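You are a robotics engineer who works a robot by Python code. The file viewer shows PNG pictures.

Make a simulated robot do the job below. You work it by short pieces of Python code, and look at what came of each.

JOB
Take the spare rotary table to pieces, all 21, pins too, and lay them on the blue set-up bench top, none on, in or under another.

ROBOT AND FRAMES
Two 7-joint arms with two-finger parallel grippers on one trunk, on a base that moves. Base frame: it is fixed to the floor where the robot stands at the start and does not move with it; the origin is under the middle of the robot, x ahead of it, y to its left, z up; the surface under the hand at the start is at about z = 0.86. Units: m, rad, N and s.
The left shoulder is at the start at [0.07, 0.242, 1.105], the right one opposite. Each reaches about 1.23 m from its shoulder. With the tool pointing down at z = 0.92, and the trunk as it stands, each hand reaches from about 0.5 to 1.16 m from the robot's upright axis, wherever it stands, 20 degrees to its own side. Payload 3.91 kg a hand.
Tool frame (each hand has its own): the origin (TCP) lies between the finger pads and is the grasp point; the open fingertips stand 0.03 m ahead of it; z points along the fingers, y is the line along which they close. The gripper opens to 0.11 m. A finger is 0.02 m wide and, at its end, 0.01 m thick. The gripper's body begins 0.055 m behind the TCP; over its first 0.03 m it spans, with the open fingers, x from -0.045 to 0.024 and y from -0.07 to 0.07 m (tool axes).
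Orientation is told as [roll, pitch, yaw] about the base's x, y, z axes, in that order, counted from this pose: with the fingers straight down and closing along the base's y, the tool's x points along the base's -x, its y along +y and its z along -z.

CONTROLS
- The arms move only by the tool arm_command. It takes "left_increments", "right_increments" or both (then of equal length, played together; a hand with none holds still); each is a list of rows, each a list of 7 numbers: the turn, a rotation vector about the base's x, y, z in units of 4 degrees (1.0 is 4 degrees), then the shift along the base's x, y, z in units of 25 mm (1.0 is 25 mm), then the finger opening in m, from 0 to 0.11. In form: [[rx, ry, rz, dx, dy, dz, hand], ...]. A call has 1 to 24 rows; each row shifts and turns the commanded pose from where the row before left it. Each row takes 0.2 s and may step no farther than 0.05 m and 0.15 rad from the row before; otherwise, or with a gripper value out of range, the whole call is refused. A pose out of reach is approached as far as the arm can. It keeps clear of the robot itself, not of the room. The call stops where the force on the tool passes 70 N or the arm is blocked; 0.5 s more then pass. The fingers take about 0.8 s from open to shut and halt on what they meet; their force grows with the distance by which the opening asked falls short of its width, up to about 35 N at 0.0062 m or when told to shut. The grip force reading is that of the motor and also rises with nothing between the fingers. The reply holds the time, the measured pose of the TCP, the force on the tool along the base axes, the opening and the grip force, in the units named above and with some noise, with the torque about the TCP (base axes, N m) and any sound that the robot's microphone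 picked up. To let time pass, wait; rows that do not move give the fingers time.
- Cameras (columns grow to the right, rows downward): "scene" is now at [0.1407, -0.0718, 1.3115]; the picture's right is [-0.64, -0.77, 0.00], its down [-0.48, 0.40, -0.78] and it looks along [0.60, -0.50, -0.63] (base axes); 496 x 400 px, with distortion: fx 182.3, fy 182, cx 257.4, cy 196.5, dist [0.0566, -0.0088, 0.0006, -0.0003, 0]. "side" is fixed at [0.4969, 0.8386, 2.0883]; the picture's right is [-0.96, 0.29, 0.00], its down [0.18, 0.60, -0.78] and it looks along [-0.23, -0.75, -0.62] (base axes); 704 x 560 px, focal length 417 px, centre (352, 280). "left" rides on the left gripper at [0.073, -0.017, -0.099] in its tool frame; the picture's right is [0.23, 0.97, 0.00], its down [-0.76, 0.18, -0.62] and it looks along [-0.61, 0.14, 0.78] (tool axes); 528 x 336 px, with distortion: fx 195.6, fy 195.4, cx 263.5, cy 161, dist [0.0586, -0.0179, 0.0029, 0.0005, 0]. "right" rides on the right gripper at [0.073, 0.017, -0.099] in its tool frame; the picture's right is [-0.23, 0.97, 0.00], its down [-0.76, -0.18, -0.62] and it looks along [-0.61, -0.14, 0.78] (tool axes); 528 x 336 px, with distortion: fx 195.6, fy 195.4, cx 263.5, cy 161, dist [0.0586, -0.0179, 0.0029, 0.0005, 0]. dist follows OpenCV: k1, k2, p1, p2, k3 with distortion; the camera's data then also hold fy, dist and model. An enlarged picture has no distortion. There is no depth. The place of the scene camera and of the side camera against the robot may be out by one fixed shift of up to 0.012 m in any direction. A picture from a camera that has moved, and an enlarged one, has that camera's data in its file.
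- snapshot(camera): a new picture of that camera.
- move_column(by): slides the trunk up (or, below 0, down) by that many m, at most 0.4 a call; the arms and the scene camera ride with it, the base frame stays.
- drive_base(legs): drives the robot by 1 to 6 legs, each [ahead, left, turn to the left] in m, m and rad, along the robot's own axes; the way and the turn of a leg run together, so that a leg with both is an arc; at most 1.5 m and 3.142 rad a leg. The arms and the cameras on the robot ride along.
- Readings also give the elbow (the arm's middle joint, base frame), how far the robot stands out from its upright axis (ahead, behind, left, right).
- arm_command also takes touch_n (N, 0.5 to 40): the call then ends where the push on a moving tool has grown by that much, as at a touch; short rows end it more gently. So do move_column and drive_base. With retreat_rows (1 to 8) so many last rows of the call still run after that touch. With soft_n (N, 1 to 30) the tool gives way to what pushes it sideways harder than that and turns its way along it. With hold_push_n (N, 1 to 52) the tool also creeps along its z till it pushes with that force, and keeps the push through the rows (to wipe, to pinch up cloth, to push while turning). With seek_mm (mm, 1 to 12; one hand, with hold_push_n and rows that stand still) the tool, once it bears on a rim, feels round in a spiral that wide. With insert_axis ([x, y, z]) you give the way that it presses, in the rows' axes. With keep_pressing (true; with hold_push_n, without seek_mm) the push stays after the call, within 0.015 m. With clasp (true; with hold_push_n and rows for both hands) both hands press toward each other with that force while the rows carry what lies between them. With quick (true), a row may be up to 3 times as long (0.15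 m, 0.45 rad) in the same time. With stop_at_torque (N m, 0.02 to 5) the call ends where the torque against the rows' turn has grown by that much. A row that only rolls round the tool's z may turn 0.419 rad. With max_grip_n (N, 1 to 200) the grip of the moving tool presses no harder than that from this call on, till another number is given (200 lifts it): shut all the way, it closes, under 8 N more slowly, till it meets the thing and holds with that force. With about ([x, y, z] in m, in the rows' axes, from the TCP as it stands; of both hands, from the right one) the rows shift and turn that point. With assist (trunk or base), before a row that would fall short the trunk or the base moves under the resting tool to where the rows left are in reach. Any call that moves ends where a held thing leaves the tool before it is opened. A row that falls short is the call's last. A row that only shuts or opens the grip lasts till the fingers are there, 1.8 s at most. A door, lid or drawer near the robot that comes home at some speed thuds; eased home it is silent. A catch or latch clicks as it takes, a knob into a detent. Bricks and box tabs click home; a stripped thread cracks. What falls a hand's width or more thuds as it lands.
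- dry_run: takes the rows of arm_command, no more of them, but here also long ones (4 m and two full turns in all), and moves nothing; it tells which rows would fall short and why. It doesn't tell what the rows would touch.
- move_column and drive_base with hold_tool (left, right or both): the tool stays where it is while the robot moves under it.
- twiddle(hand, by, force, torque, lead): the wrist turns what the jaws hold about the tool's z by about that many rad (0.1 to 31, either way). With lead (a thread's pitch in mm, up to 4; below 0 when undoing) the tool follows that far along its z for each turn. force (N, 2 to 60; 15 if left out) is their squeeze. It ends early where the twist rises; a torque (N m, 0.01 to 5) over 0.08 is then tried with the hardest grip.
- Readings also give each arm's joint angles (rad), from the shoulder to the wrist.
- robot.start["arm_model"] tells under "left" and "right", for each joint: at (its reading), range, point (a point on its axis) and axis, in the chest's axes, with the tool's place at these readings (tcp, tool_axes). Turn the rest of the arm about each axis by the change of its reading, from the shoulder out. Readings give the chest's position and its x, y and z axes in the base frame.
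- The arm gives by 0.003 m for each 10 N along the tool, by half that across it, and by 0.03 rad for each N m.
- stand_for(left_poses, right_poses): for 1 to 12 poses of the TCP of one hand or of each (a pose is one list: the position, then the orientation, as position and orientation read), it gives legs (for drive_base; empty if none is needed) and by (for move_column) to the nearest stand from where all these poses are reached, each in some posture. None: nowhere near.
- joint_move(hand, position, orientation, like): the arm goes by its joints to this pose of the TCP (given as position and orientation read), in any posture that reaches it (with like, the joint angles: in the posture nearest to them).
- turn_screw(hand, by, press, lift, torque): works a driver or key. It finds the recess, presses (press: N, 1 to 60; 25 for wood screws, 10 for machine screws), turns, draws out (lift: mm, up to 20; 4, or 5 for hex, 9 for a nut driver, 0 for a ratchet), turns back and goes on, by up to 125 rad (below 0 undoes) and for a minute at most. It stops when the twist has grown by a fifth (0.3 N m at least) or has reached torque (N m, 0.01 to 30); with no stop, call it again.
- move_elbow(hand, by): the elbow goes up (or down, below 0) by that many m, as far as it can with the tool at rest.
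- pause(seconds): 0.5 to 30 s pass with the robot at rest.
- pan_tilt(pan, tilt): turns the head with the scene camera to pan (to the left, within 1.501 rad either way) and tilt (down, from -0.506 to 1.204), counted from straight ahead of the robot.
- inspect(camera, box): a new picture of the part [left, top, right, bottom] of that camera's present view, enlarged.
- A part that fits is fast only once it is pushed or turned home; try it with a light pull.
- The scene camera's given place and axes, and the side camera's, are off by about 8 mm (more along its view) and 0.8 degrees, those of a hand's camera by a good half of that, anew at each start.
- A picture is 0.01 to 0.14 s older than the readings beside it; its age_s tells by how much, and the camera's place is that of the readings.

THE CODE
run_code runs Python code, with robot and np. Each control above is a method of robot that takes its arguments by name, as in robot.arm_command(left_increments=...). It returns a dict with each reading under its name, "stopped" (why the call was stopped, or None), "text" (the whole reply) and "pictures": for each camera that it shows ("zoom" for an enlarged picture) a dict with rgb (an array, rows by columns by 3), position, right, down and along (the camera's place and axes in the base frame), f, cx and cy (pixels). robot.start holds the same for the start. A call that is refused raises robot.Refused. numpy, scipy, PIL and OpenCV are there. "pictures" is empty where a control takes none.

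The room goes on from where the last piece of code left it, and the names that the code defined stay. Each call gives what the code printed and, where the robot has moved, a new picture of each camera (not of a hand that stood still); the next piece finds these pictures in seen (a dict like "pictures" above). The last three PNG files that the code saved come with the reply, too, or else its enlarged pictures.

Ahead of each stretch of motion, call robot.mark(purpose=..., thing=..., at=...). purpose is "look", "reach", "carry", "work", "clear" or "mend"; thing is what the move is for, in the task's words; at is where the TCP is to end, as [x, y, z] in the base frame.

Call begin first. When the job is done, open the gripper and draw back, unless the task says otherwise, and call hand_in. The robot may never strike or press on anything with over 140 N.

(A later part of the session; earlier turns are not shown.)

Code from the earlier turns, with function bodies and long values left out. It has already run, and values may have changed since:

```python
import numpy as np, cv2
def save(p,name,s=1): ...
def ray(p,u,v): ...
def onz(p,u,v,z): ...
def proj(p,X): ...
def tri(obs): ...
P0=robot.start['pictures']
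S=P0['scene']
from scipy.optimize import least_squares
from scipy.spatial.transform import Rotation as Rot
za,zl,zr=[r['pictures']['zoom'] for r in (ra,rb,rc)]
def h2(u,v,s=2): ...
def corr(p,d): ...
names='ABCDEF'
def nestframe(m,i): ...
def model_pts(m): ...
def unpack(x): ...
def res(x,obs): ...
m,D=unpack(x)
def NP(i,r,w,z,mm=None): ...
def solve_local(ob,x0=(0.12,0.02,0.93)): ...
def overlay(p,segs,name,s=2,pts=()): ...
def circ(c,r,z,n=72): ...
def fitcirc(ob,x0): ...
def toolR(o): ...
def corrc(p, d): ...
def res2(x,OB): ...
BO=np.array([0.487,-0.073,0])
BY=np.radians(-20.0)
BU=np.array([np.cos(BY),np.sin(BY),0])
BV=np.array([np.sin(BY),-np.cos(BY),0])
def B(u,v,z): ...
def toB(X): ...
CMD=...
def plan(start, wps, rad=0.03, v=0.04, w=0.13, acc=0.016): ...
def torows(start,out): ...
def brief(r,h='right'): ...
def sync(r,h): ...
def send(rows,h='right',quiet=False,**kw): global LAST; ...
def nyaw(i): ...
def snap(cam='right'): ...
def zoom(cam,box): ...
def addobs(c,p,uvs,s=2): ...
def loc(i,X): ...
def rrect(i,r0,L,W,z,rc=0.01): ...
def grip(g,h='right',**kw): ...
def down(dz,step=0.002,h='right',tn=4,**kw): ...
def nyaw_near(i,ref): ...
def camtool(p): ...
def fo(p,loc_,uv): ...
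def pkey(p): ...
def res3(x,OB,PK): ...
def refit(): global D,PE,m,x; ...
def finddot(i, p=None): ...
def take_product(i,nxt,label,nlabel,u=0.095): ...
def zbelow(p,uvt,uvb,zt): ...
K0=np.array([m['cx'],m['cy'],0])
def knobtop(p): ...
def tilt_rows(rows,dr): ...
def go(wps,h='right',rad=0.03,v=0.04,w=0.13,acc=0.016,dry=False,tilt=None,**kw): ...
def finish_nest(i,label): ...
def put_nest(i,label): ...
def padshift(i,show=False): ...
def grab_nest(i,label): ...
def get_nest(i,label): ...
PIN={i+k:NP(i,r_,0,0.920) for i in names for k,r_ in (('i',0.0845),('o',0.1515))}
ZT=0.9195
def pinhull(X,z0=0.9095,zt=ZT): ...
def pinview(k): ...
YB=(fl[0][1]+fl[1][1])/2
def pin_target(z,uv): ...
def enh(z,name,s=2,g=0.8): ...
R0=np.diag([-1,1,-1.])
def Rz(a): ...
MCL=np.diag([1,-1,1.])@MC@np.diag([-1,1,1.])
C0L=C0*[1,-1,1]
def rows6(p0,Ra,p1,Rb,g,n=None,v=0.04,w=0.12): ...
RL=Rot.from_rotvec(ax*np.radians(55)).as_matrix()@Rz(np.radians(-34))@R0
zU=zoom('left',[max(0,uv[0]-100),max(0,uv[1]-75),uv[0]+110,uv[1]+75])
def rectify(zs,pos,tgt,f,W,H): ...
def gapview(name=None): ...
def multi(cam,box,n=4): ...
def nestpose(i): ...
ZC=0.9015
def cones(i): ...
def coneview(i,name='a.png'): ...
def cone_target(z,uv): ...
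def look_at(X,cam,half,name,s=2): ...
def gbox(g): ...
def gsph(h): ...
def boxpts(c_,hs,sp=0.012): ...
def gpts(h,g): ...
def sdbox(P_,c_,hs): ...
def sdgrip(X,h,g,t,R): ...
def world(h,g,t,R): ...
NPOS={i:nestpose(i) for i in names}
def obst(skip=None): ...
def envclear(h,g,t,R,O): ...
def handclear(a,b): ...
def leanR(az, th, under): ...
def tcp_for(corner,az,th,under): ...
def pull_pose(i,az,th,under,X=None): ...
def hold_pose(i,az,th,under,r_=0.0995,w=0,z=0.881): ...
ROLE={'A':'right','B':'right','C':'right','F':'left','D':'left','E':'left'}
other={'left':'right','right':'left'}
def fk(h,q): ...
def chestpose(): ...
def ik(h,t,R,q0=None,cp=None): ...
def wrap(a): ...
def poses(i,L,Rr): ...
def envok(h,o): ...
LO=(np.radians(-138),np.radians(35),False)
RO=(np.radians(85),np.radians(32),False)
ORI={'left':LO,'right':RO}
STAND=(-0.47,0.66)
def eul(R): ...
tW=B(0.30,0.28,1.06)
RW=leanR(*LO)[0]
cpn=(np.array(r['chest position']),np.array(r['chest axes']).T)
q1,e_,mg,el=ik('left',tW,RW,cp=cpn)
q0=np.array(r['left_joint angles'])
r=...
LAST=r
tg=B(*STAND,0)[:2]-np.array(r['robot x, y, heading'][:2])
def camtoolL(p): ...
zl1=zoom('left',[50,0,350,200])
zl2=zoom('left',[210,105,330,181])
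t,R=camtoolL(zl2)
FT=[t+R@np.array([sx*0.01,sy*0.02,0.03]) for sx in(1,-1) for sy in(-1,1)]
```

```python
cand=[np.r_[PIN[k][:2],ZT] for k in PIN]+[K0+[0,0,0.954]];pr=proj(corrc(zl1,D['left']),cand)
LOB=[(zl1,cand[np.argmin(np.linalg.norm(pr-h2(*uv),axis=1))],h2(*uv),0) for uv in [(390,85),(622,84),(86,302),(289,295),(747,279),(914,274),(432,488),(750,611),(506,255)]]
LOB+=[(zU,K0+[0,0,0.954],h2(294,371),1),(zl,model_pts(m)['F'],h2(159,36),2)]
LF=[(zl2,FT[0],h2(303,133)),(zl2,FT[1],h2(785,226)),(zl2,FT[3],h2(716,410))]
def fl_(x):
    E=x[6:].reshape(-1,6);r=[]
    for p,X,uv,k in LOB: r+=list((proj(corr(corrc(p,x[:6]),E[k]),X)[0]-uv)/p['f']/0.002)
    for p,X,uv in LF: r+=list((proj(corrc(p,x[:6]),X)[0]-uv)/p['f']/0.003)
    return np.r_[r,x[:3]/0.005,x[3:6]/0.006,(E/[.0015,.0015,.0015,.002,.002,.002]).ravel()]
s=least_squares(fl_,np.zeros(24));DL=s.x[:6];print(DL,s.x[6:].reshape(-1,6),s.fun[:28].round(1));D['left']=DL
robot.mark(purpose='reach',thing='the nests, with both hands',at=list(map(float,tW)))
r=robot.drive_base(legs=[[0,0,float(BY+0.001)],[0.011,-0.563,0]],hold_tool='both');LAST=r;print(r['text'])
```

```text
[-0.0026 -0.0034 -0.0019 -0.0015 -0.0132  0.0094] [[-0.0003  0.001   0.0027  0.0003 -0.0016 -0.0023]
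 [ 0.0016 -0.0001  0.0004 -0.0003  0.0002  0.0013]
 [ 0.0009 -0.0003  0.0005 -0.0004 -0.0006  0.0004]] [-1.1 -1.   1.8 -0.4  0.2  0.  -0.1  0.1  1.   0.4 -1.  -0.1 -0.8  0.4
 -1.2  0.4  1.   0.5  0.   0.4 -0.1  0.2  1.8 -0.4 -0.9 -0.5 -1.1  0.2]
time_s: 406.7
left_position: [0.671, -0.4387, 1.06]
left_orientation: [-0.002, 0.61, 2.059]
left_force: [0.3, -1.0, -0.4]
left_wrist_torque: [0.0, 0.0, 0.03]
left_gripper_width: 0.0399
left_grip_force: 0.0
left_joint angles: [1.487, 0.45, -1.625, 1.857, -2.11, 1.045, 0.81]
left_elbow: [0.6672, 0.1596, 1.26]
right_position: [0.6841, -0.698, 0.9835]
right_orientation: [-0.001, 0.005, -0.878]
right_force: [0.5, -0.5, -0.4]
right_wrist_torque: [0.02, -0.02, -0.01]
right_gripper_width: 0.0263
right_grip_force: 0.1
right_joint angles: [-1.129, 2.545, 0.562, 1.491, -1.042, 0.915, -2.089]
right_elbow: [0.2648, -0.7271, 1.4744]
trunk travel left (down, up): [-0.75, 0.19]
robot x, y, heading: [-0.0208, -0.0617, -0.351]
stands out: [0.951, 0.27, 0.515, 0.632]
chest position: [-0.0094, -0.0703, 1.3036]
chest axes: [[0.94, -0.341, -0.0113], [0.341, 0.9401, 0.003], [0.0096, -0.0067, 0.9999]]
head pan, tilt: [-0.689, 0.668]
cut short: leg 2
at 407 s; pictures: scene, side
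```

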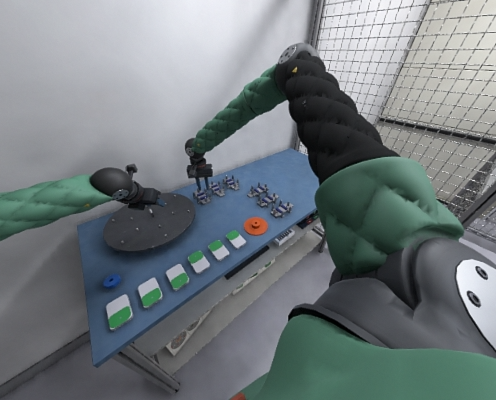

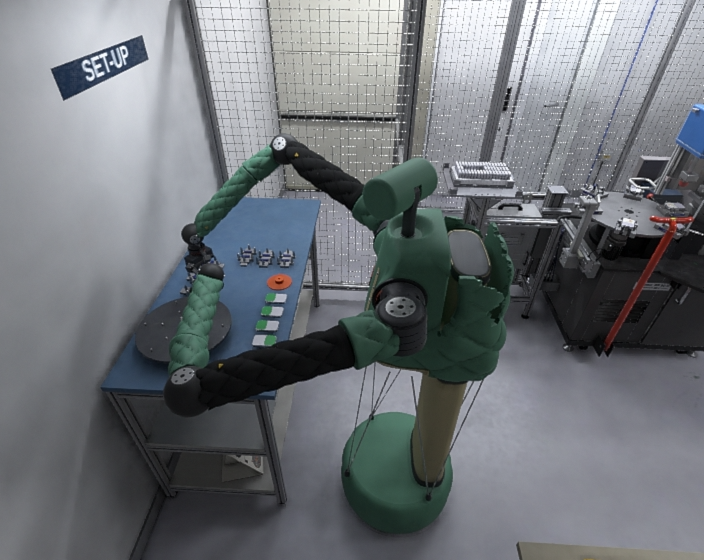

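```python
cpn=(np.array(LAST['chest position']),np.array(LAST['chest axes']).T);q0=np.array(LAST['right_joint angles']);RRt=leanR(*RO)[0]
def jpath(h,q0,q1,cp,n=13):
    T=[];lo=[];um=[];E=[]
    for s_ in np.linspace(0,1,n):
        t_,R_,pts=fk(h,q0+(q1-q0)*s_);t_=cp[1]@t_+cp[0];R_=cp[1]@R_;X,rad=world(h,0.024,t_,R_)
        T.append(t_);lo.append((X[:,2]-rad).min());um.append(((X-BO)@BU+rad).max());E.append(cp[1]@pts[3]+cp[0])
    T=np.array(T);a,b=T[0],T[-1];s_=np.clip((T-a)@(b-a)/((b-a)@(b-a)),0,1)
    return T,np.linalg.norm(T-(a+s_[:,None]*(b-a)),axis=1).max(),min(lo),max(um),np.array(E)
for u,v,z_ in [(0.35,0.70,1.03),(0.30,0.78,1.03),(0.25,0.80,1.03),(0.25,0.88,1.03),(0.18,0.80,1.03),(0.18,0.88,1.03),(0.12,0.85,1.03)]:
    q1,e_,mg,el=ik('right',B(u,v,z_),RRt,q0=np.array([0.9,1.0,-1.2,1.5,-1.5,1.2,-1.0]),cp=cpn)
    T,dev,lo,um,E=jpath('right',q0,q1,cpn)
    print(u,v,q1.round(2),'err',round(e_,3),'dev',round(dev,3),'low',round(lo,3),'zmax',T[:,2].max().round(3),'umax',round(um,3),'elb z',E[:,2].min().round(2),'mid',toB(T[6]).round(2))
```

```text
0.35 0.7 [ 1.36  1.1  -1.46  1.32 -1.08  1.41 -1.52] err 0.001 dev 0.458 low 0.933 zmax 1.203 umax 0.467 elb z 1.22 mid [0.1  1.08]
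0.3 0.78 [ 1.31  1.21 -1.42  1.33 -1.07  1.46 -1.61] err 0.006 dev 0.381 low 0.957 zmax 1.22 umax 0.467 elb z 1.24 mid [0.1  1.08]
0.25 0.8 [ 1.26  1.31 -1.38  1.42 -1.07  1.45 -1.62] err 0.001 dev 0.331 low 0.962 zmax 1.223 umax 0.467 elb z 1.26 mid [0.1  1.06]
0.25 0.88 [ 1.3   1.3  -1.43  1.25 -1.04  1.53 -1.76] err 0.001 dev 0.318 low 0.962 zmax 1.241 umax 0.467 elb z 1.26 mid [0.09 1.1 ]
0.18 0.8 [ 1.08  1.44 -1.23  1.59 -1.07  1.42 -1.6 ] err 0.001 dev 0.268 low 0.962 zmax 1.213 umax 0.467 elb z 1.27 mid [0.12 1.01]
0.18 0.88 [ 1.13  1.44 -1.27  1.43 -1.05  1.49 -1.74] err 0.001 dev 0.256 low 0.962 zmax 1.232 umax 0.467 elb z 1.27 mid [0.11 1.05]
0.12 0.85 [ 0.69  1.55 -0.88  1.62 -1.03  1.42 -1.69] err 0.001 dev 0.205 low 0.962 zmax 1.195 umax 0.467 elb z 1.29 mid [0.16 0.96]
at 407 s; pictures: none, as the robot has not moved
```

```python
def ik_q1(h,t,R,qa,s0,cp):
    tl=cp[1].T@(t-cp[0]);Rl=cp[1].T@R
    def f(y):
        p_,R_,_=fk(h,np.r_[qa,y]);return np.r_[(p_-tl)*100,Rot.from_matrix(R_@Rl.T).as_rotvec()*30]
    s=least_squares(f,s0);return np.r_[qa,s.x],np.linalg.norm(s.fun)
out=[]
for u in(0.06,0.12,0.18):
  for v in(0.78,0.86,0.94):
    for qa in(0.2,0.5,0.8):
        q1,e_=ik_q1('right',B(u,v,1.02),RRt,qa,[1.4,-qa-0.1,1.6,-1.1,1.4,-1.6],cpn)
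        T,dev,lo,um,E=jpath('right',q0,q1,cpn);out.append((u,v,q1,dev,lo,T[:,2].min(),e_))
for o in out:
    if o[3]<0.215: print(o[0],o[1],o[2].round(2),np.round(o[3:],3))
```

```text
0.06 0.78 [ 0.2   1.73 -0.58  1.86 -0.91  1.16 -1.69] [0.175 0.962 0.992 0.   ]
0.06 0.78 [ 0.5   1.68 -0.82  1.86 -0.97  1.22 -1.65] [0.209 0.962 0.992 0.   ]
0.06 0.86 [ 0.2   1.74 -0.61  1.7  -0.85  1.24 -1.84] [0.173 0.962 0.992 0.   ]
0.06 0.86 [ 0.5   1.69 -0.84  1.7  -0.92  1.3  -1.8 ] [0.205 0.962 0.992 0.   ]
0.06 0.94 [ 0.2   1.71 -0.6   1.53 -0.84  1.35 -1.96] [0.18  0.962 0.992 0.   ]
0.06 0.94 [ 0.5   1.67 -0.84  1.53 -0.91  1.4  -1.92] [0.21  0.962 0.992 0.   ]
0.12 0.78 [ 0.2   1.5  -0.37  1.74 -1.1   1.38 -1.56] [0.174 0.962 0.992 0.   ]
0.12 0.78 [ 0.5   1.53 -0.7   1.74 -1.07  1.35 -1.57] [0.2   0.962 0.992 0.   ]
0.12 0.86 [ 0.2   1.52 -0.38  1.59 -1.06  1.44 -1.7 ] [0.173 0.962 0.992 0.   ]
0.12 0.86 [ 0.5   1.54 -0.7   1.59 -1.04  1.42 -1.72] [0.196 0.962 0.992 0.   ]
0.12 0.94 [ 0.2   1.47 -0.31  1.41 -1.11  1.58 -1.82] [0.186 0.962 0.992 0.   ]
0.12 0.94 [ 0.5   1.51 -0.67  1.41 -1.05  1.53 -1.84] [0.205 0.962 0.992 0.   ]
0.18 0.78 [ 0.2   1.11  0.    1.66 -1.44  1.74 -1.45] [0.179 0.962 0.992 1.778]
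0.18 0.78 [ 0.5   1.34 -0.53  1.62 -1.22  1.52 -1.51] [0.207 0.962 0.992 0.   ]
0.18 0.86 [ 0.2   1.17  0.    1.52 -1.41  1.75 -1.59] [0.18  0.962 0.992 2.097]
0.18 0.86 [ 0.5   1.34 -0.51  1.47 -1.21  1.6  -1.65] [0.195 0.962 0.992 0.   ]
0.18 0.94 [ 0.2   1.22  0.    1.38 -1.4   1.76 -1.73] [0.195 0.962 0.992 3.293]
0.18 0.94 [ 0.5   1.29 -0.41  1.28 -1.29  1.73 -1.78] [0.206 0.962 0.992 0.   ]
at 407 s; pictures: none, as the robot has not moved
```

```python
tR=B(0.175,0.86,1.02);q1,e_=ik_q1('right',tR,RRt,0.45,[1.4,-0.5,1.5,-1.1,1.4,-1.6],cpn);print(q1,e_,jpath('right',q0,q1,cpn)[1])
robot.mark(purpose='reach',thing='the nests, with both hands',at=list(map(float,tR)))
r=robot.joint_move(hand='right',position=list(map(float,tR)),orientation=list(map(float,eul(RRt))),like=list(map(float,q1)));LAST=r
brief(r);print(r['right_joint angles'],toB(r['right_elbow']),r['right_elbow'][2])
assert r['right_joint angles'][1]<1.5 and r['right_joint angles'][0]>0
xy=np.array(r['robot x, y, heading']);tg=Rz(-xy[2])[:2,:2]@(B(*STAND,0)[:2]-xy[:2]);print(tg)
r=robot.drive_base(legs=[[float(tg[0]),float(tg[1]),0]],hold_tool='both');LAST=r;print(r['text'])
```

```text
[ 0.45    1.342  -0.4501  1.4767 -1.2182  1.6024 -1.6448] 8.50633254590338e-14 0.18812884053105514
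t 414.0 pos [0.3573, -0.9412, 1.0197] ori [-0.003, 0.557, -1.83] F [0.3, 0.2, 0.2] T [0.01, 0.02, -0.01] w 0.0263 gf 0.1 stop None []
[0.438, 1.358, -0.442, 1.503, -1.211, 1.595, -1.635] [-0.3255  0.931 ] 1.2026
[ 0.012  -0.4971]
time_s: 425.0
left_position: [0.6733, -0.4386, 1.0603]
left_orientation: [0.003, 0.608, 2.064]
left_force: [0.3, 0.0, 0.3]
left_wrist_torque: [-0.01, -0.04, 0.01]
left_gripper_width: 0.0399
left_grip_force: 0.0
left_joint angles: [1.473, 1.248, -1.616, 1.943, -1.628, 0.838, -0.045]
left_elbow: [0.3273, 0.0661, 1.2828]
right_position: [0.3585, -0.9432, 1.0202]
right_orientation: [-0.003, 0.554, -1.825]
right_force: [1.0, -0.4, -0.5]
right_wrist_torque: [0.0, 0.0, 0.0]
right_gripper_width: 0.0263
right_grip_force: 0.2
right_joint angles: [0.668, 0.89, -0.693, 2.087, -1.613, 1.484, -0.73]
right_elbow: [-0.1026, -1.255, 1.0419]
trunk travel left (down, up): [-0.75, 0.19]
robot x, y, heading: [-0.1858, -0.535, -0.34]
stands out: [0.808, 0.27, 0.829, 0.746]
chest position: [-0.1701, -0.5421, 1.305]
chest axes: [[0.9418, -0.336, -0.0078], [0.336, 0.9419, -0.001], [0.0077, -0.0017, 1.0]]
head pan, tilt: [-0.689, 0.668]
at 425 s; pictures: scene, right, side
```

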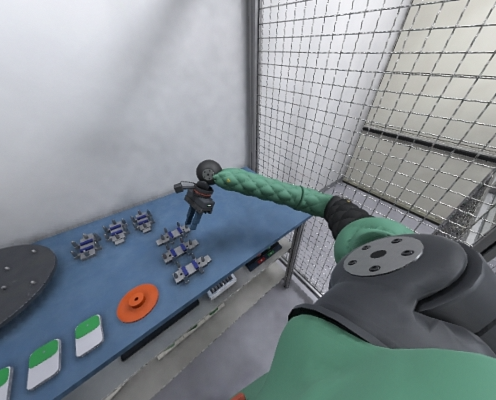

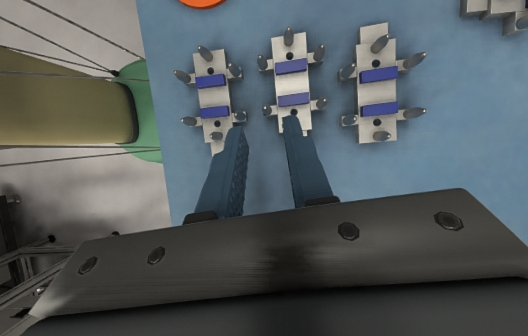

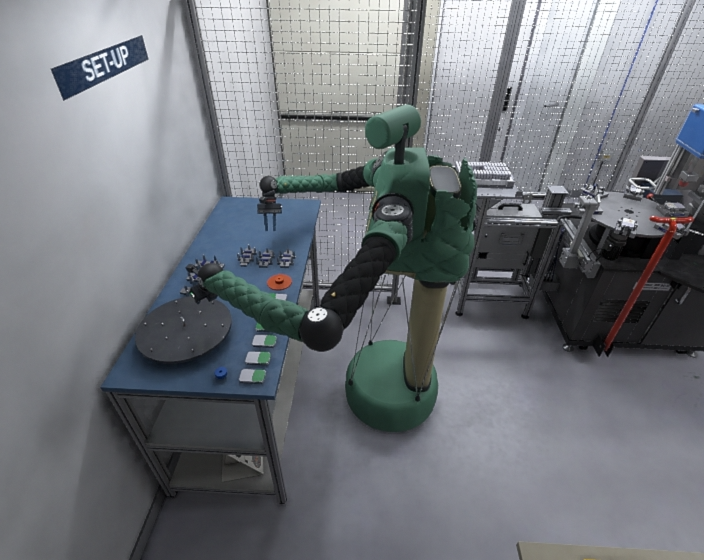

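```python
zR=zoom('right',[165,10,440,185]);overlay(corrc(zR,D['right']),[],'a.png',2,[q for i in names for q in cones(i)])
zL=zoom('left',[50,0,400,222]);overlay(corrc(zL,D['left']),[],'b.png',2,[np.r_[PIN[k][:2],ZT] for k in PIN]+[K0+[0,0,0.954]]+cones('F'))
zS=zoom('scene',[60,200,230,300]);overlay(corrc(zS,D['scene']),[],'c.png',3,[q for i in names for q in cones(i)])
```

```text
at 425 s; pictures: a.png, b.png, c.png
```

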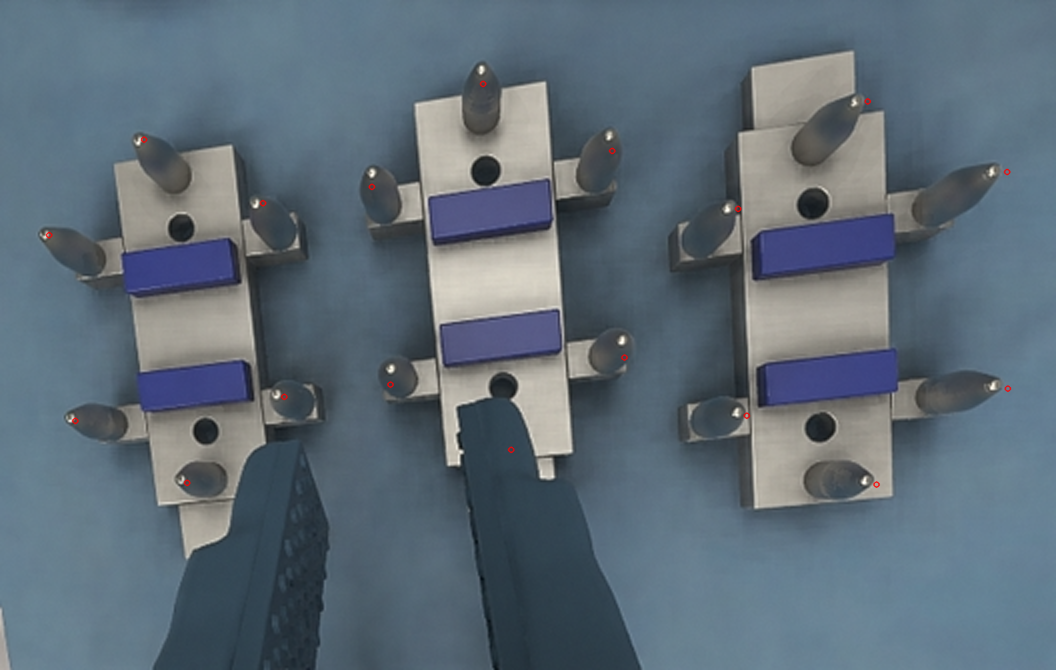

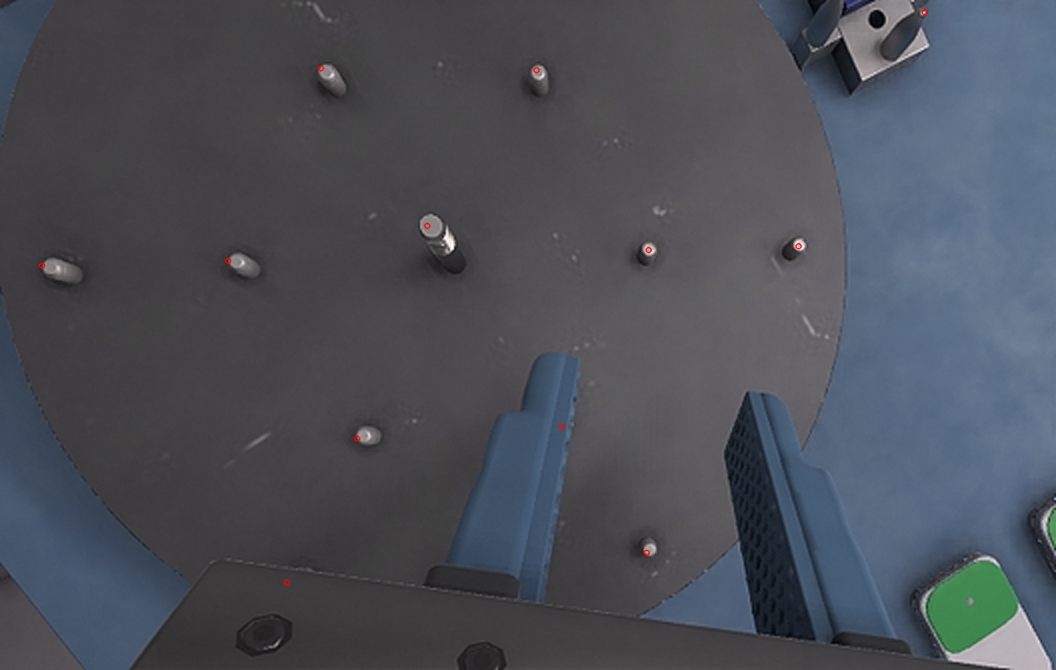

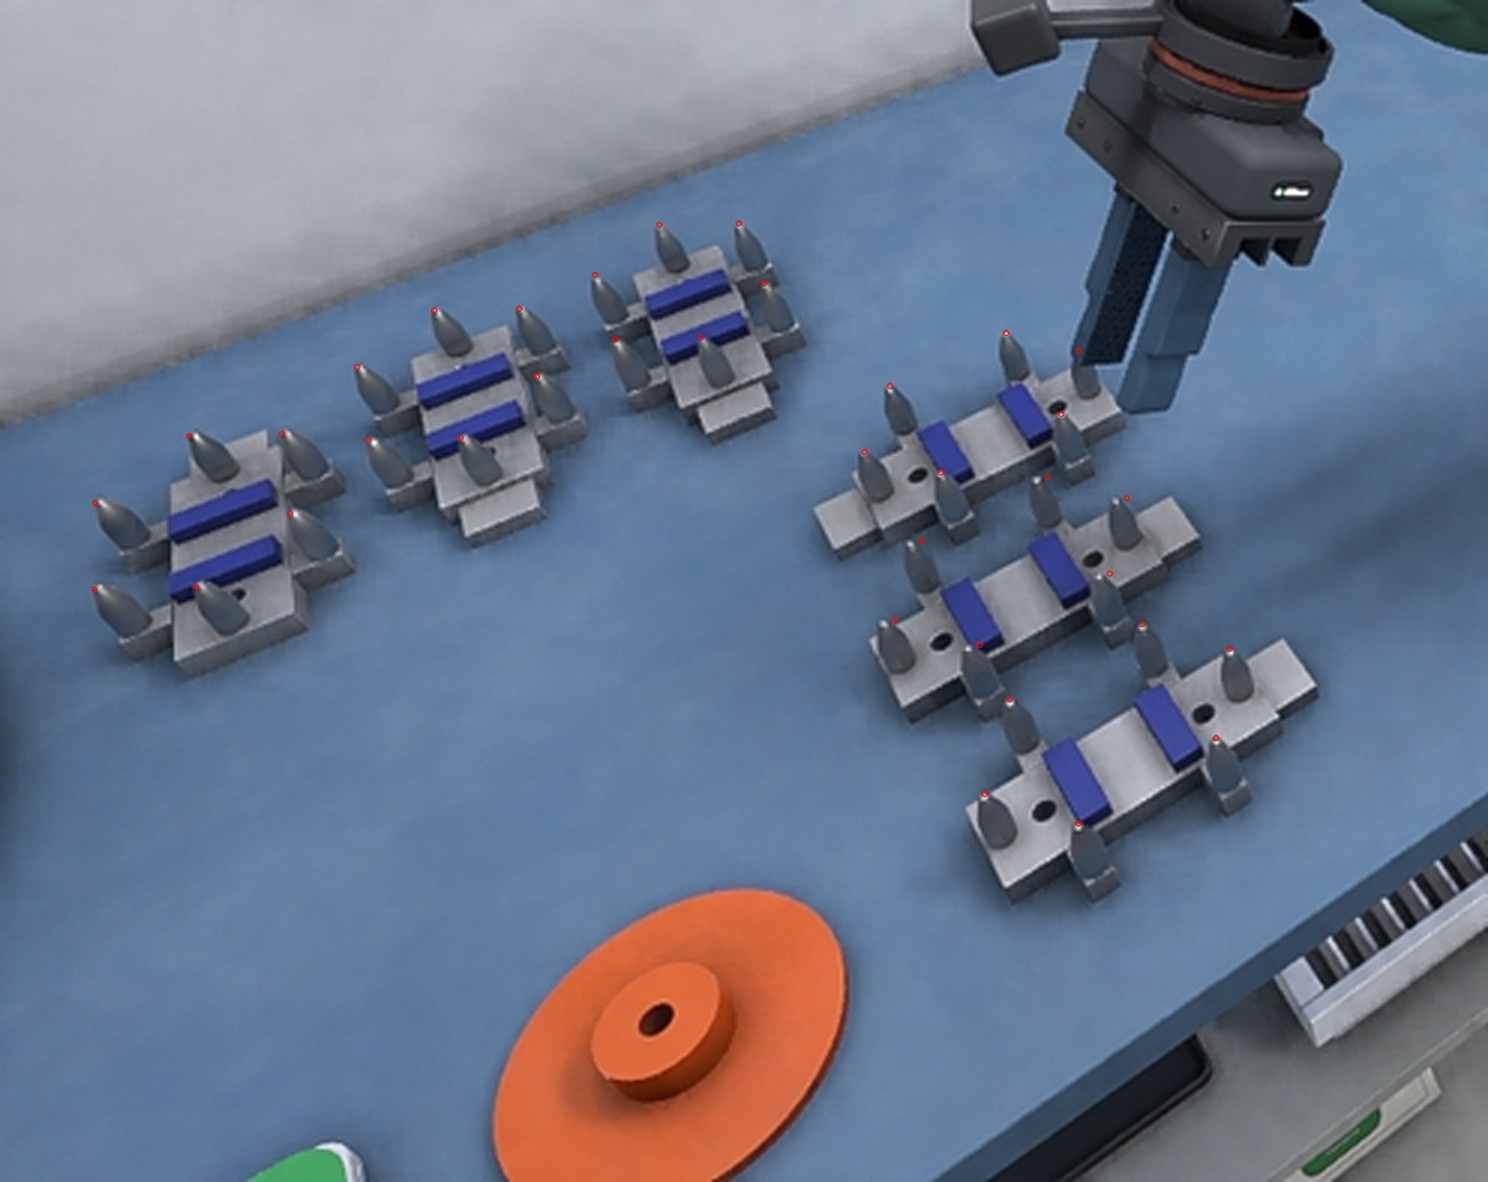

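```python
def fitnest(i,p,uvs,s=2):
    c_,e,t=NPOS[i];locs=np.array([(r_-0.118,w) for r_,w in [(m['ro'],0),(m['ri'],0),(m['r1'],m['w']),(m['r1'],-m['w']),(m['r2'],m['w']),(m['r2'],-m['w'])]])
    W=np.array([(c_+e*a+t*b)[:2] for a,b in locs]);X=np.array([onz(p,*h2(*uv,s),ZC)[:2] for uv in uvs]);J=[np.argmin(np.linalg.norm(W-x_,axis=1)) for x_ in X]
    f=lambda y:(locs[J]@Rz(y[2])[:2,:2].T+y[:2]-X).ravel()
    s_=least_squares(f,[c_[0],c_[1],np.arctan2(e[1],e[0])]);a=s_.x[2]
    print(i,'moved',(s_.x[:2]-c_[:2])*1000,np.degrees(wrap(a-np.arctan2(e[1],e[0]))).round(1),'res',np.abs(s_.fun).max().round(4))
    NPOS[i]=(np.r_[s_.x[:2],0],np.array([np.cos(a),np.sin(a),0]),np.array([-np.sin(a),np.cos(a),0]))
Z=corrc(zR,D['right'])
fitnest('E',Z,[(139,139),(257,203),(44,234),(278,395),(70,418),(181,480)]);fitnest('D',Z,[(482,68),(372,172),(609,134),(391,369),(622,340)]);fitnest('C',Z,[(856,101),(729,208),(993,170),(737,412),(993,385),(866,481)])
def endpin(i): return NPOS[i][0]+NPOS[i][1]*(m['ro']-0.118)+[0,0,ZC]
RT={h:leanR(*ORI[h])[0] for h in ORI}
CM={h:dict(p=np.array(LAST[h+'_position']),yaw=0.0,g=g) for h,g in(('left',0.04),('right',0.026))}
STANDING=[]
def resample(start,out,n):
    full_=np.vstack([np.r_[start['p'],0,start['g']],out]);k=len(out)
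    return np.stack([np.interp(np.linspace(0,k,n+1)[1:],np.arange(k+1),full_[:,j]) for j in range(5)],1)
def send2(rows,quiet=False,**kw):
    global LAST
    r=robot.arm_command(**{h+'_increments':rw for h,rw in rows.items()},**kw);LAST=r
    for h,rw in rows.items():
        CM[h]['p']=CM[h]['p']+np.array(rw)[:,3:6].sum(0)*0.025;CM[h]['g']=rw[-1][6]
        if r['stopped'] or 'out of reach' in r['text']: CM[h]['p']=np.array(r[h+'_position'])
    if not quiet:
        for h in('left','right'): print(' ',h[0],'t',r['time_s'],'uv',toB(r[h+'_position']).round(4),'z',r[h+'_position'][2],'F',r.get(h+'_mean force',r[h+'_force']),'w',r[h+'_gripper_width'],'gf',r[h+'_grip_force'],'elb',toB(r[h+'_elbow']).round(2),round(r[h+'_elbow'][2],2))
        print('  stop:',r['stopped'],[l for l in r['text'].split('\n') if any(k in l.lower() for k in('sound','heard','short','click'))])
    return r
def go2(W,rad=0.025,v=0.035,dry=False,minc=0.017,skip=None,delay={},**kw):
    outs={h:plan(CM[h],[(p,0.0,g) for p,g in w],rad,v) for h,w in W.items()}
    n=max(len(o)+delay.get(h,0) for h,o in outs.items());assert n<=24,n
    for h in outs:
        d=delay.get(h,0);o=resample(CM[h],outs[h],n-d);outs[h]=np.vstack([np.tile(np.r_[CM[h]['p'],0,CM[h]['g']],(d,1)),o])
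    st_={h:(outs[h] if h in outs else np.tile(np.r_[CM[h]['p'],0,CM[h]['g']],(n,1))) for h in CM}
    hc=[handclear(*[(h,0.024 if st_[h][k,4]>0.005 else 0.0,st_[h][k,:3],RT[h]) for h in('left','right')]) for k in range(n)]
    O=obst(skip)
    if STANDING: O=np.vstack([O]+[[*X[:2],zz,0.006] for X in STANDING for zz in(0.87,0.885,0.895)])
    ec={h:np.min([envclear(h,0.024 if o[4]>0.005 else 0.0,o[:3],RT[h],O) for o in outs[h]],0).round(3) for h in outs}
    rows={h:torows(CM[h],o) for h,o in outs.items()}
    t=robot.dry_run(**{h+'_increments':rw for h,rw in rows.items()})['text']
    print('rows',n,'hands',round(min(hc),3),ec,t)
    if dry: return
    assert 'every row is in reach' in t and min(hc)>minc
    r=send2(rows,**kw);assert 'out of reach' not in r['text'];return r
UPV=np.array([0,0,1.])
def work(i):
    P_=poses(i,LO,RO);return {h:P_[h][1] for h in P_}
def gfor(i,h): return 0.024 if ROLE[i]==h else 0.0
w=work('E');print({h:(toB(w[h]),w[h][2]) for h in w})
WE={'left':[(np.r_[w['left'][:2],1.0]-0.05*BV+0.03*BU,0.024),(w['left']+0.038*UPV,0.024)],'right':[(w['right']+0.075*UPV+0.01*BV,0.0),(w['right']+0.038*UPV,0.0)]}
go2(WE,dry=True,rad=0.04)
```

```text
E moved [-1.3129  1.0354] -0.2 res 0.0004
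D moved [1.63   3.9583] 0.3 res 0.0005
C moved [-2.3709  1.7756] 0.1 res 0.0006
{'left': (array([0.0896, 0.7308]), np.float64(0.9055103256921802)), 'right': (array([0.099 , 0.8154]), np.float64(0.9117406355270248))}
rows 17 hands 0.028 {'left': array([0.297, 0.102, 0.058, 0.016]), 'right': array([0.382, 0.422, 0.064, 0.03 ])} every row is in reach
at 425 s; pictures: scene, side
```

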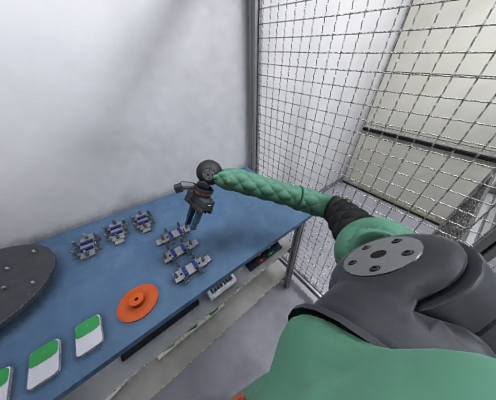

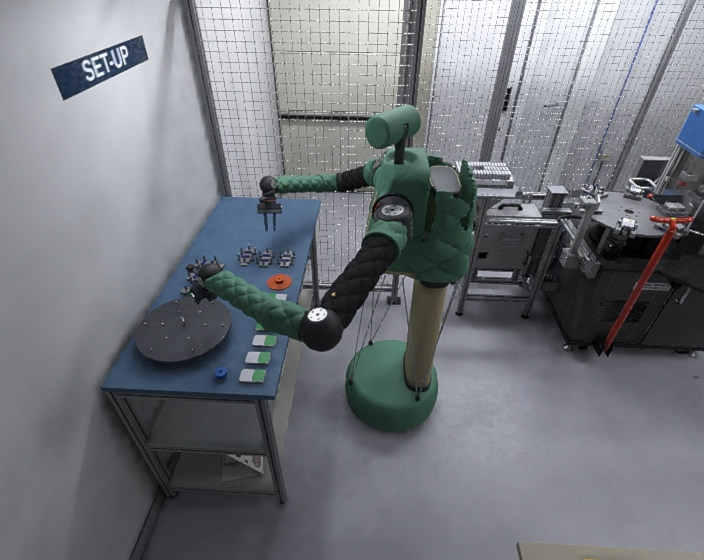

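```python
CT={'left':camtoolL,'right':camtool}
def pinlook(i):
    h=ROLE[i];f=snap(h);X=endpin(i);uv=proj(corrc(f,D[h]),X-[0,0,0.01])[0]
    z=zoom(h,[uv[0]-77,uv[1]-49,uv[0]+77,uv[1]+49]);c_,e,t=NPOS[i]
    tt,R=CT[h](z);g=LAST[h+'_gripper_width']/2
    overlay(corrc(z,D[h]),[circ(X,0.0052,0.873)],'a.png',2,[X]+[tt+R@[0.01,s_*g,0.03] for s_ in(-1,1)]);print('cmd-cam',(CM[h]['p']-tt)*1000);return z
robot.mark(purpose='reach',thing='end pin of the front nest',at=list(map(float,w['left'])))
r=go2(WE,rad=0.04)
zp=pinlook('E');look_at(endpin('E')+[0,0,0.07]+0.03*BV,'scene',75,'b.png')
```

```text
rows 17 hands 0.028 {'left': array([0.297, 0.102, 0.058, 0.016]), 'right': array([0.382, 0.422, 0.064, 0.03 ])} every row is in reach
  l t 429.3 uv [0.0878 0.7338] z 0.9425 F [0.1, -0.1, 0.5] w 0.0242 gf 0.2 elb [0.04 0.16] 1.14
  r t 429.3 uv [0.101  0.8179] z 0.9494 F [0.5, 0.3, -0.3] w 0.0 gf 27.3 elb [-0.18  1.31] 1.01
  stop: None []
cmd-cam [3.7518 2.7481 1.5753]
at 429 s; pictures: scene, right, left, side, a.png, b.png
```

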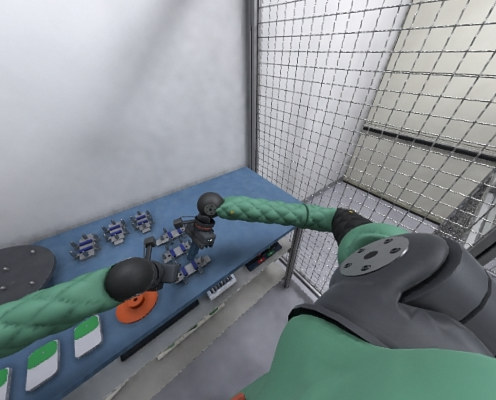

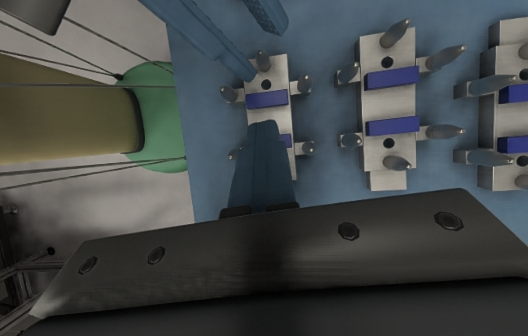

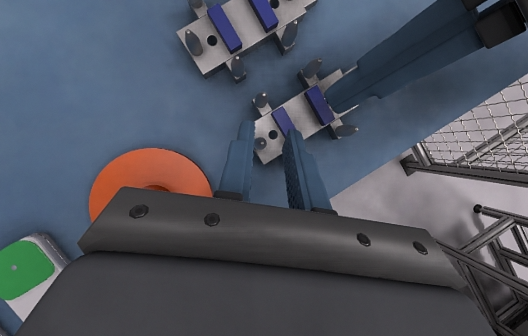

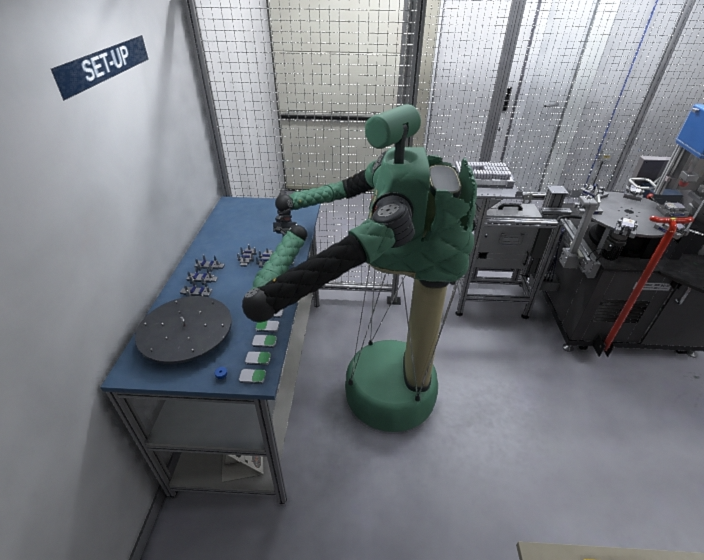

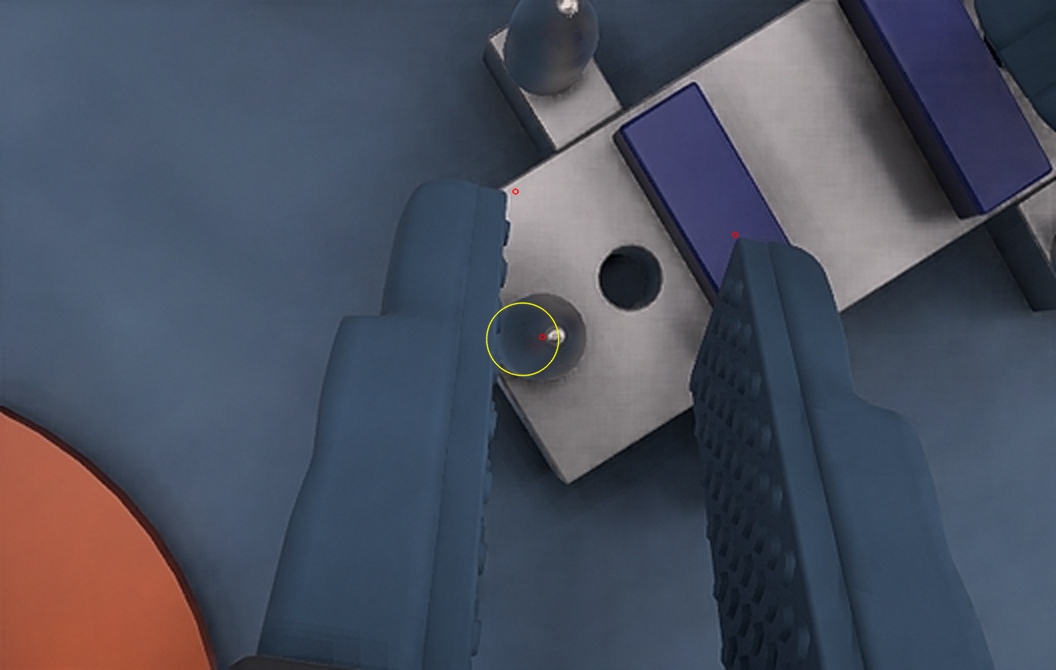

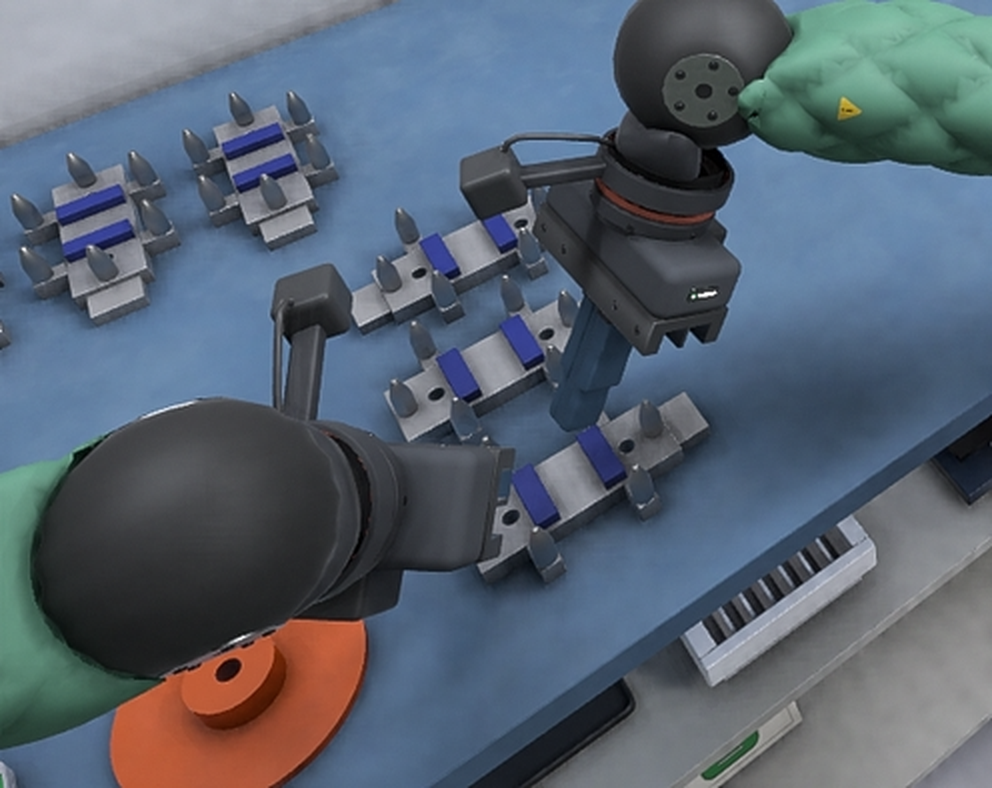

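```python
def row(d,g): return [0,0,0,*map(float,np.array(d)/0.025),g]
def engage(i,z,uv,press=25):
    hp=ROLE[i];hh=other[hp];X=onz(corrc(z,D[hp]),*h2(*uv),ZC);tt,R=CT[hp](z)
    tp=pull_pose(i,*ORI[hp],X=X)[0]+(CM[hp]['p']-tt)*[1,1,0.7]-R[:,1]*{'left':-0.0003,'right':YB}[hp]
    th=hold_pose(i,*ORI[hh])[0]+(CM[hh]['p']-CT[hh](snap(hh))[0])*[1,1,0.7]+0.5*np.r_[(X-endpin(i))[:2],0]
    print('pin seen off by',(X-endpin(i))*1000)
    r=go2({hp:[(np.r_[tp[:2],tp[2]+0.026],0.024),(tp,0.024)],hh:[(th+0.015*UPV,0.0),(th+0.003*UPV,0.0)]},rad=0.008,v=0.016,skip=(i,0));assert not r['stopped']
    r=send2({hp:[row([0,0,0],0.0)]},max_grip_n=200);assert 0.009<r[hp+'_gripper_width']<0.012
    robot.mark(purpose='work',thing='nest, held down for its end pin',at=list(map(float,th)))
    r=send2({hh:[row([0,0,-0.0028],0.0)]*3+[row([0,0,0],0.0)]*2})
    f=r[hh+'_mean force'][2]
    if f<press-8: r=send2({hh:[row([0,0,-(press-f)/4500],0.0)]+[row([0,0,0],0.0)]*2})
    return r
r=engage('E',zp,(556,336))
save(zoom('left',[187,70,341,168]),'a.png',2);save(zoom('right',[187,20,341,160]),'b.png',2)
```

```text
pin seen off by [-1.3227 -1.1377  0.    ]
rows 4 hands 0.028 {'left': array([0.501, 0.303, 0.021, 0.01 ]), 'right': array([0.457, 0.421, 0.031, 0.016])} every row is in reach
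  l t 430.5 uv [0.09   0.7305] z 0.9059 F [0.0, 0.9, 0.3] w 0.0242 gf 0.0 elb [0.04 0.16] 1.12
  r t 430.5 uv [0.0998 0.8169] z 0.9165 F [-0.2, 0.6, 0.5] w 0.0 gf 27.7 elb [-0.2   1.31] 1.0
  stop: None []
  l t 431.8 uv [0.0895 0.7318] z 0.9067 F [-0.6, 0.67, 0.69] w 0.0106 gf 35.3 elb [0.04 0.16] 1.12
  r t 431.8 uv [0.0995 0.817 ] z 0.9163 F [0.06, 0.07, -0.17] w 0.0 gf 27.0 elb [-0.2   1.31] 1.0
  stop: None []
  l t 432.9 uv [0.0894 0.7319] z 0.9067 F [-0.13, 0.43, 3.48] w 0.0106 gf 35.3 elb [0.04 0.16] 1.12
  r t 432.9 uv [0.1    0.8171] z 0.9128 F [0.31, -0.17, 15.19] w 0.0 gf 27.3 elb [-0.2   1.31] 1.0
  stop: None []
  l t 433.6 uv [0.0894 0.7319] z 0.9067 F [0.14, 0.95, 3.77] w 0.0106 gf 35.4 elb [0.04 0.16] 1.12
  r t 433.6 uv [0.0999 0.8171] z 0.9128 F [0.72, 0.82, 20.98] w 0.0 gf 26.8 elb [-0.2   1.31] 1.0
  stop: None []
at 434 s; pictures: scene, right, left, side, a.png, b.png
```

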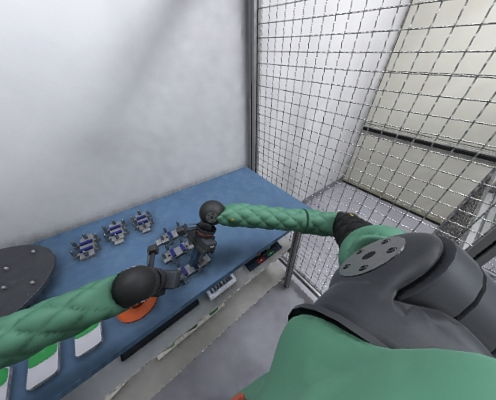

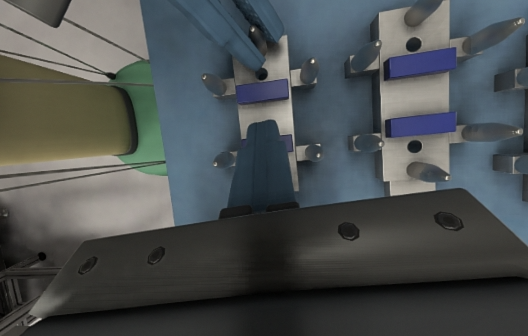

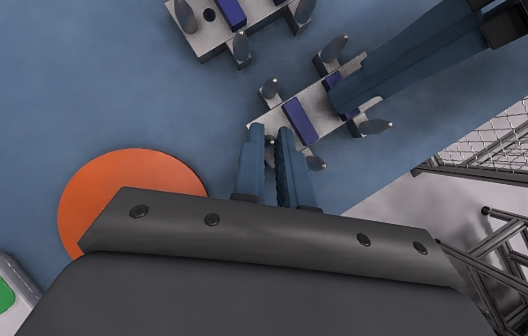

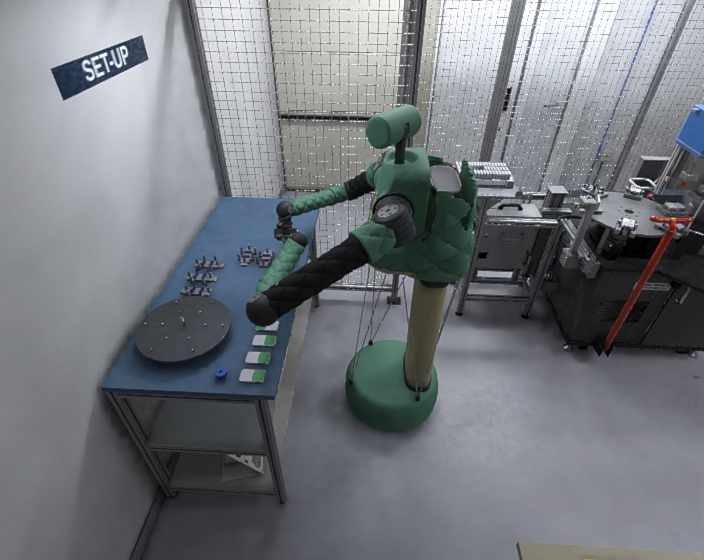

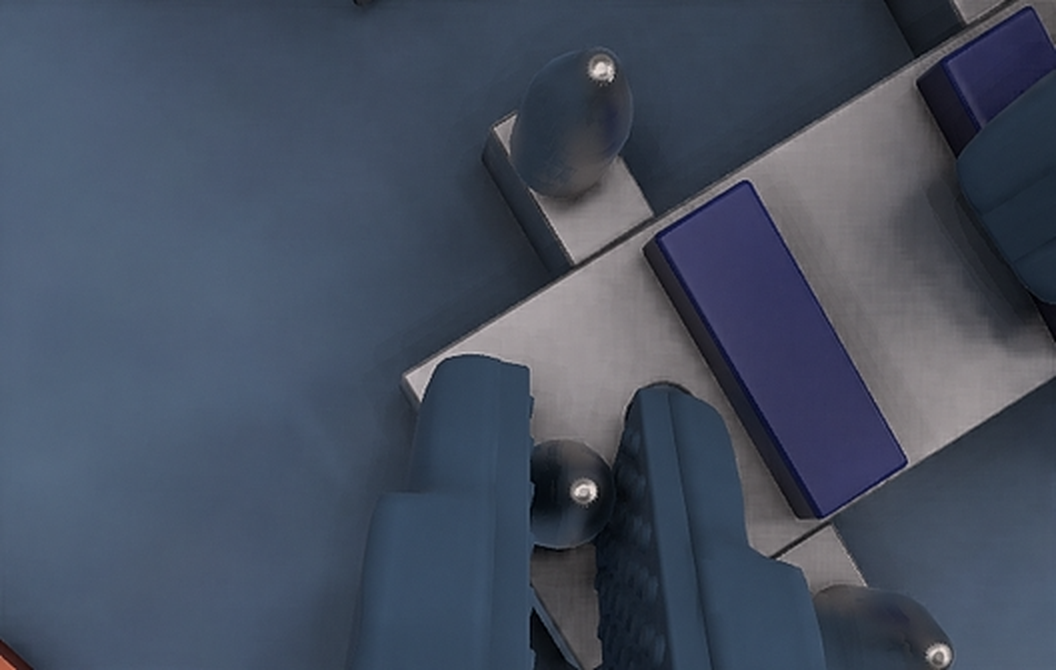

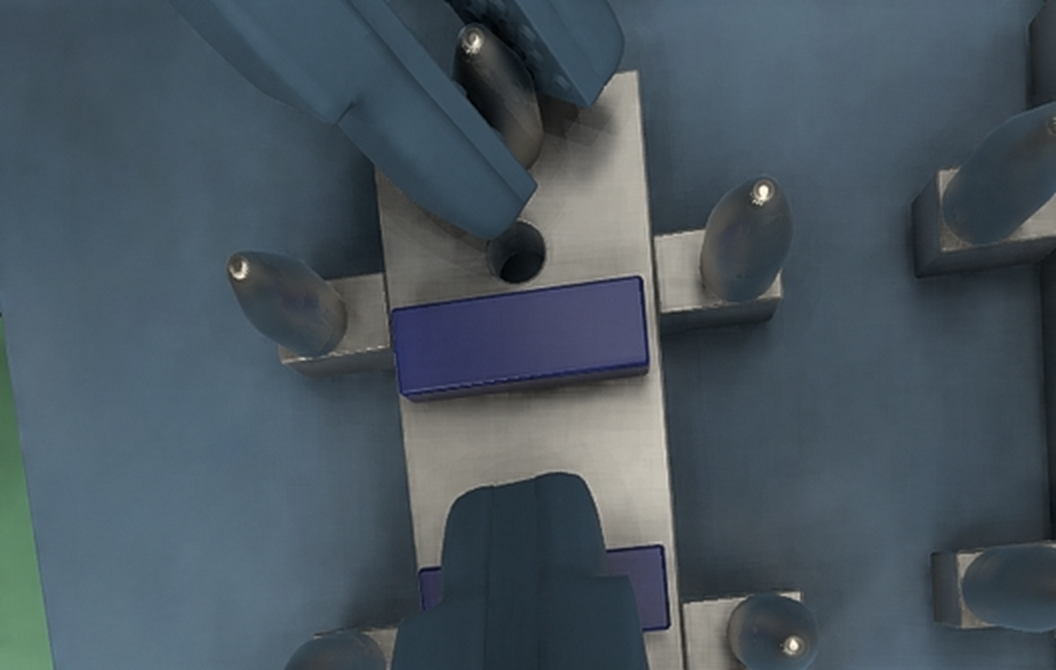

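```python
robot.mark(purpose='work',thing='end pin of the front nest',at=list(map(float,CM['left']['p']+0.028*UPV)))
r=send2({'left':[row([0,0,0.002],0.0)]*7+[row([0,0,0.004],0.0)]*4},touch_n=22)
enh(multi('right',[205,0,315,70],2),'b.png',2,0.7);save(zoom('left',[187,70,341,168]),'a.png',1)
```

```text
l t 436.2 uv [0.0888 0.7311] z 0.9358 F [-1.0, 0.3, -0.9] w 0.0106 gf 34.8 elb [0.04 0.16] 1.14
  r t 436.2 uv [0.1003 0.8173] z 0.9128 F [1.8, 0.6, 19.7] w 0.0 gf 27.4 elb [-0.2   1.31] 1.0
  stop: None ['heard: pop']
at 436 s; pictures: scene, left, side, b.png, a.png
```

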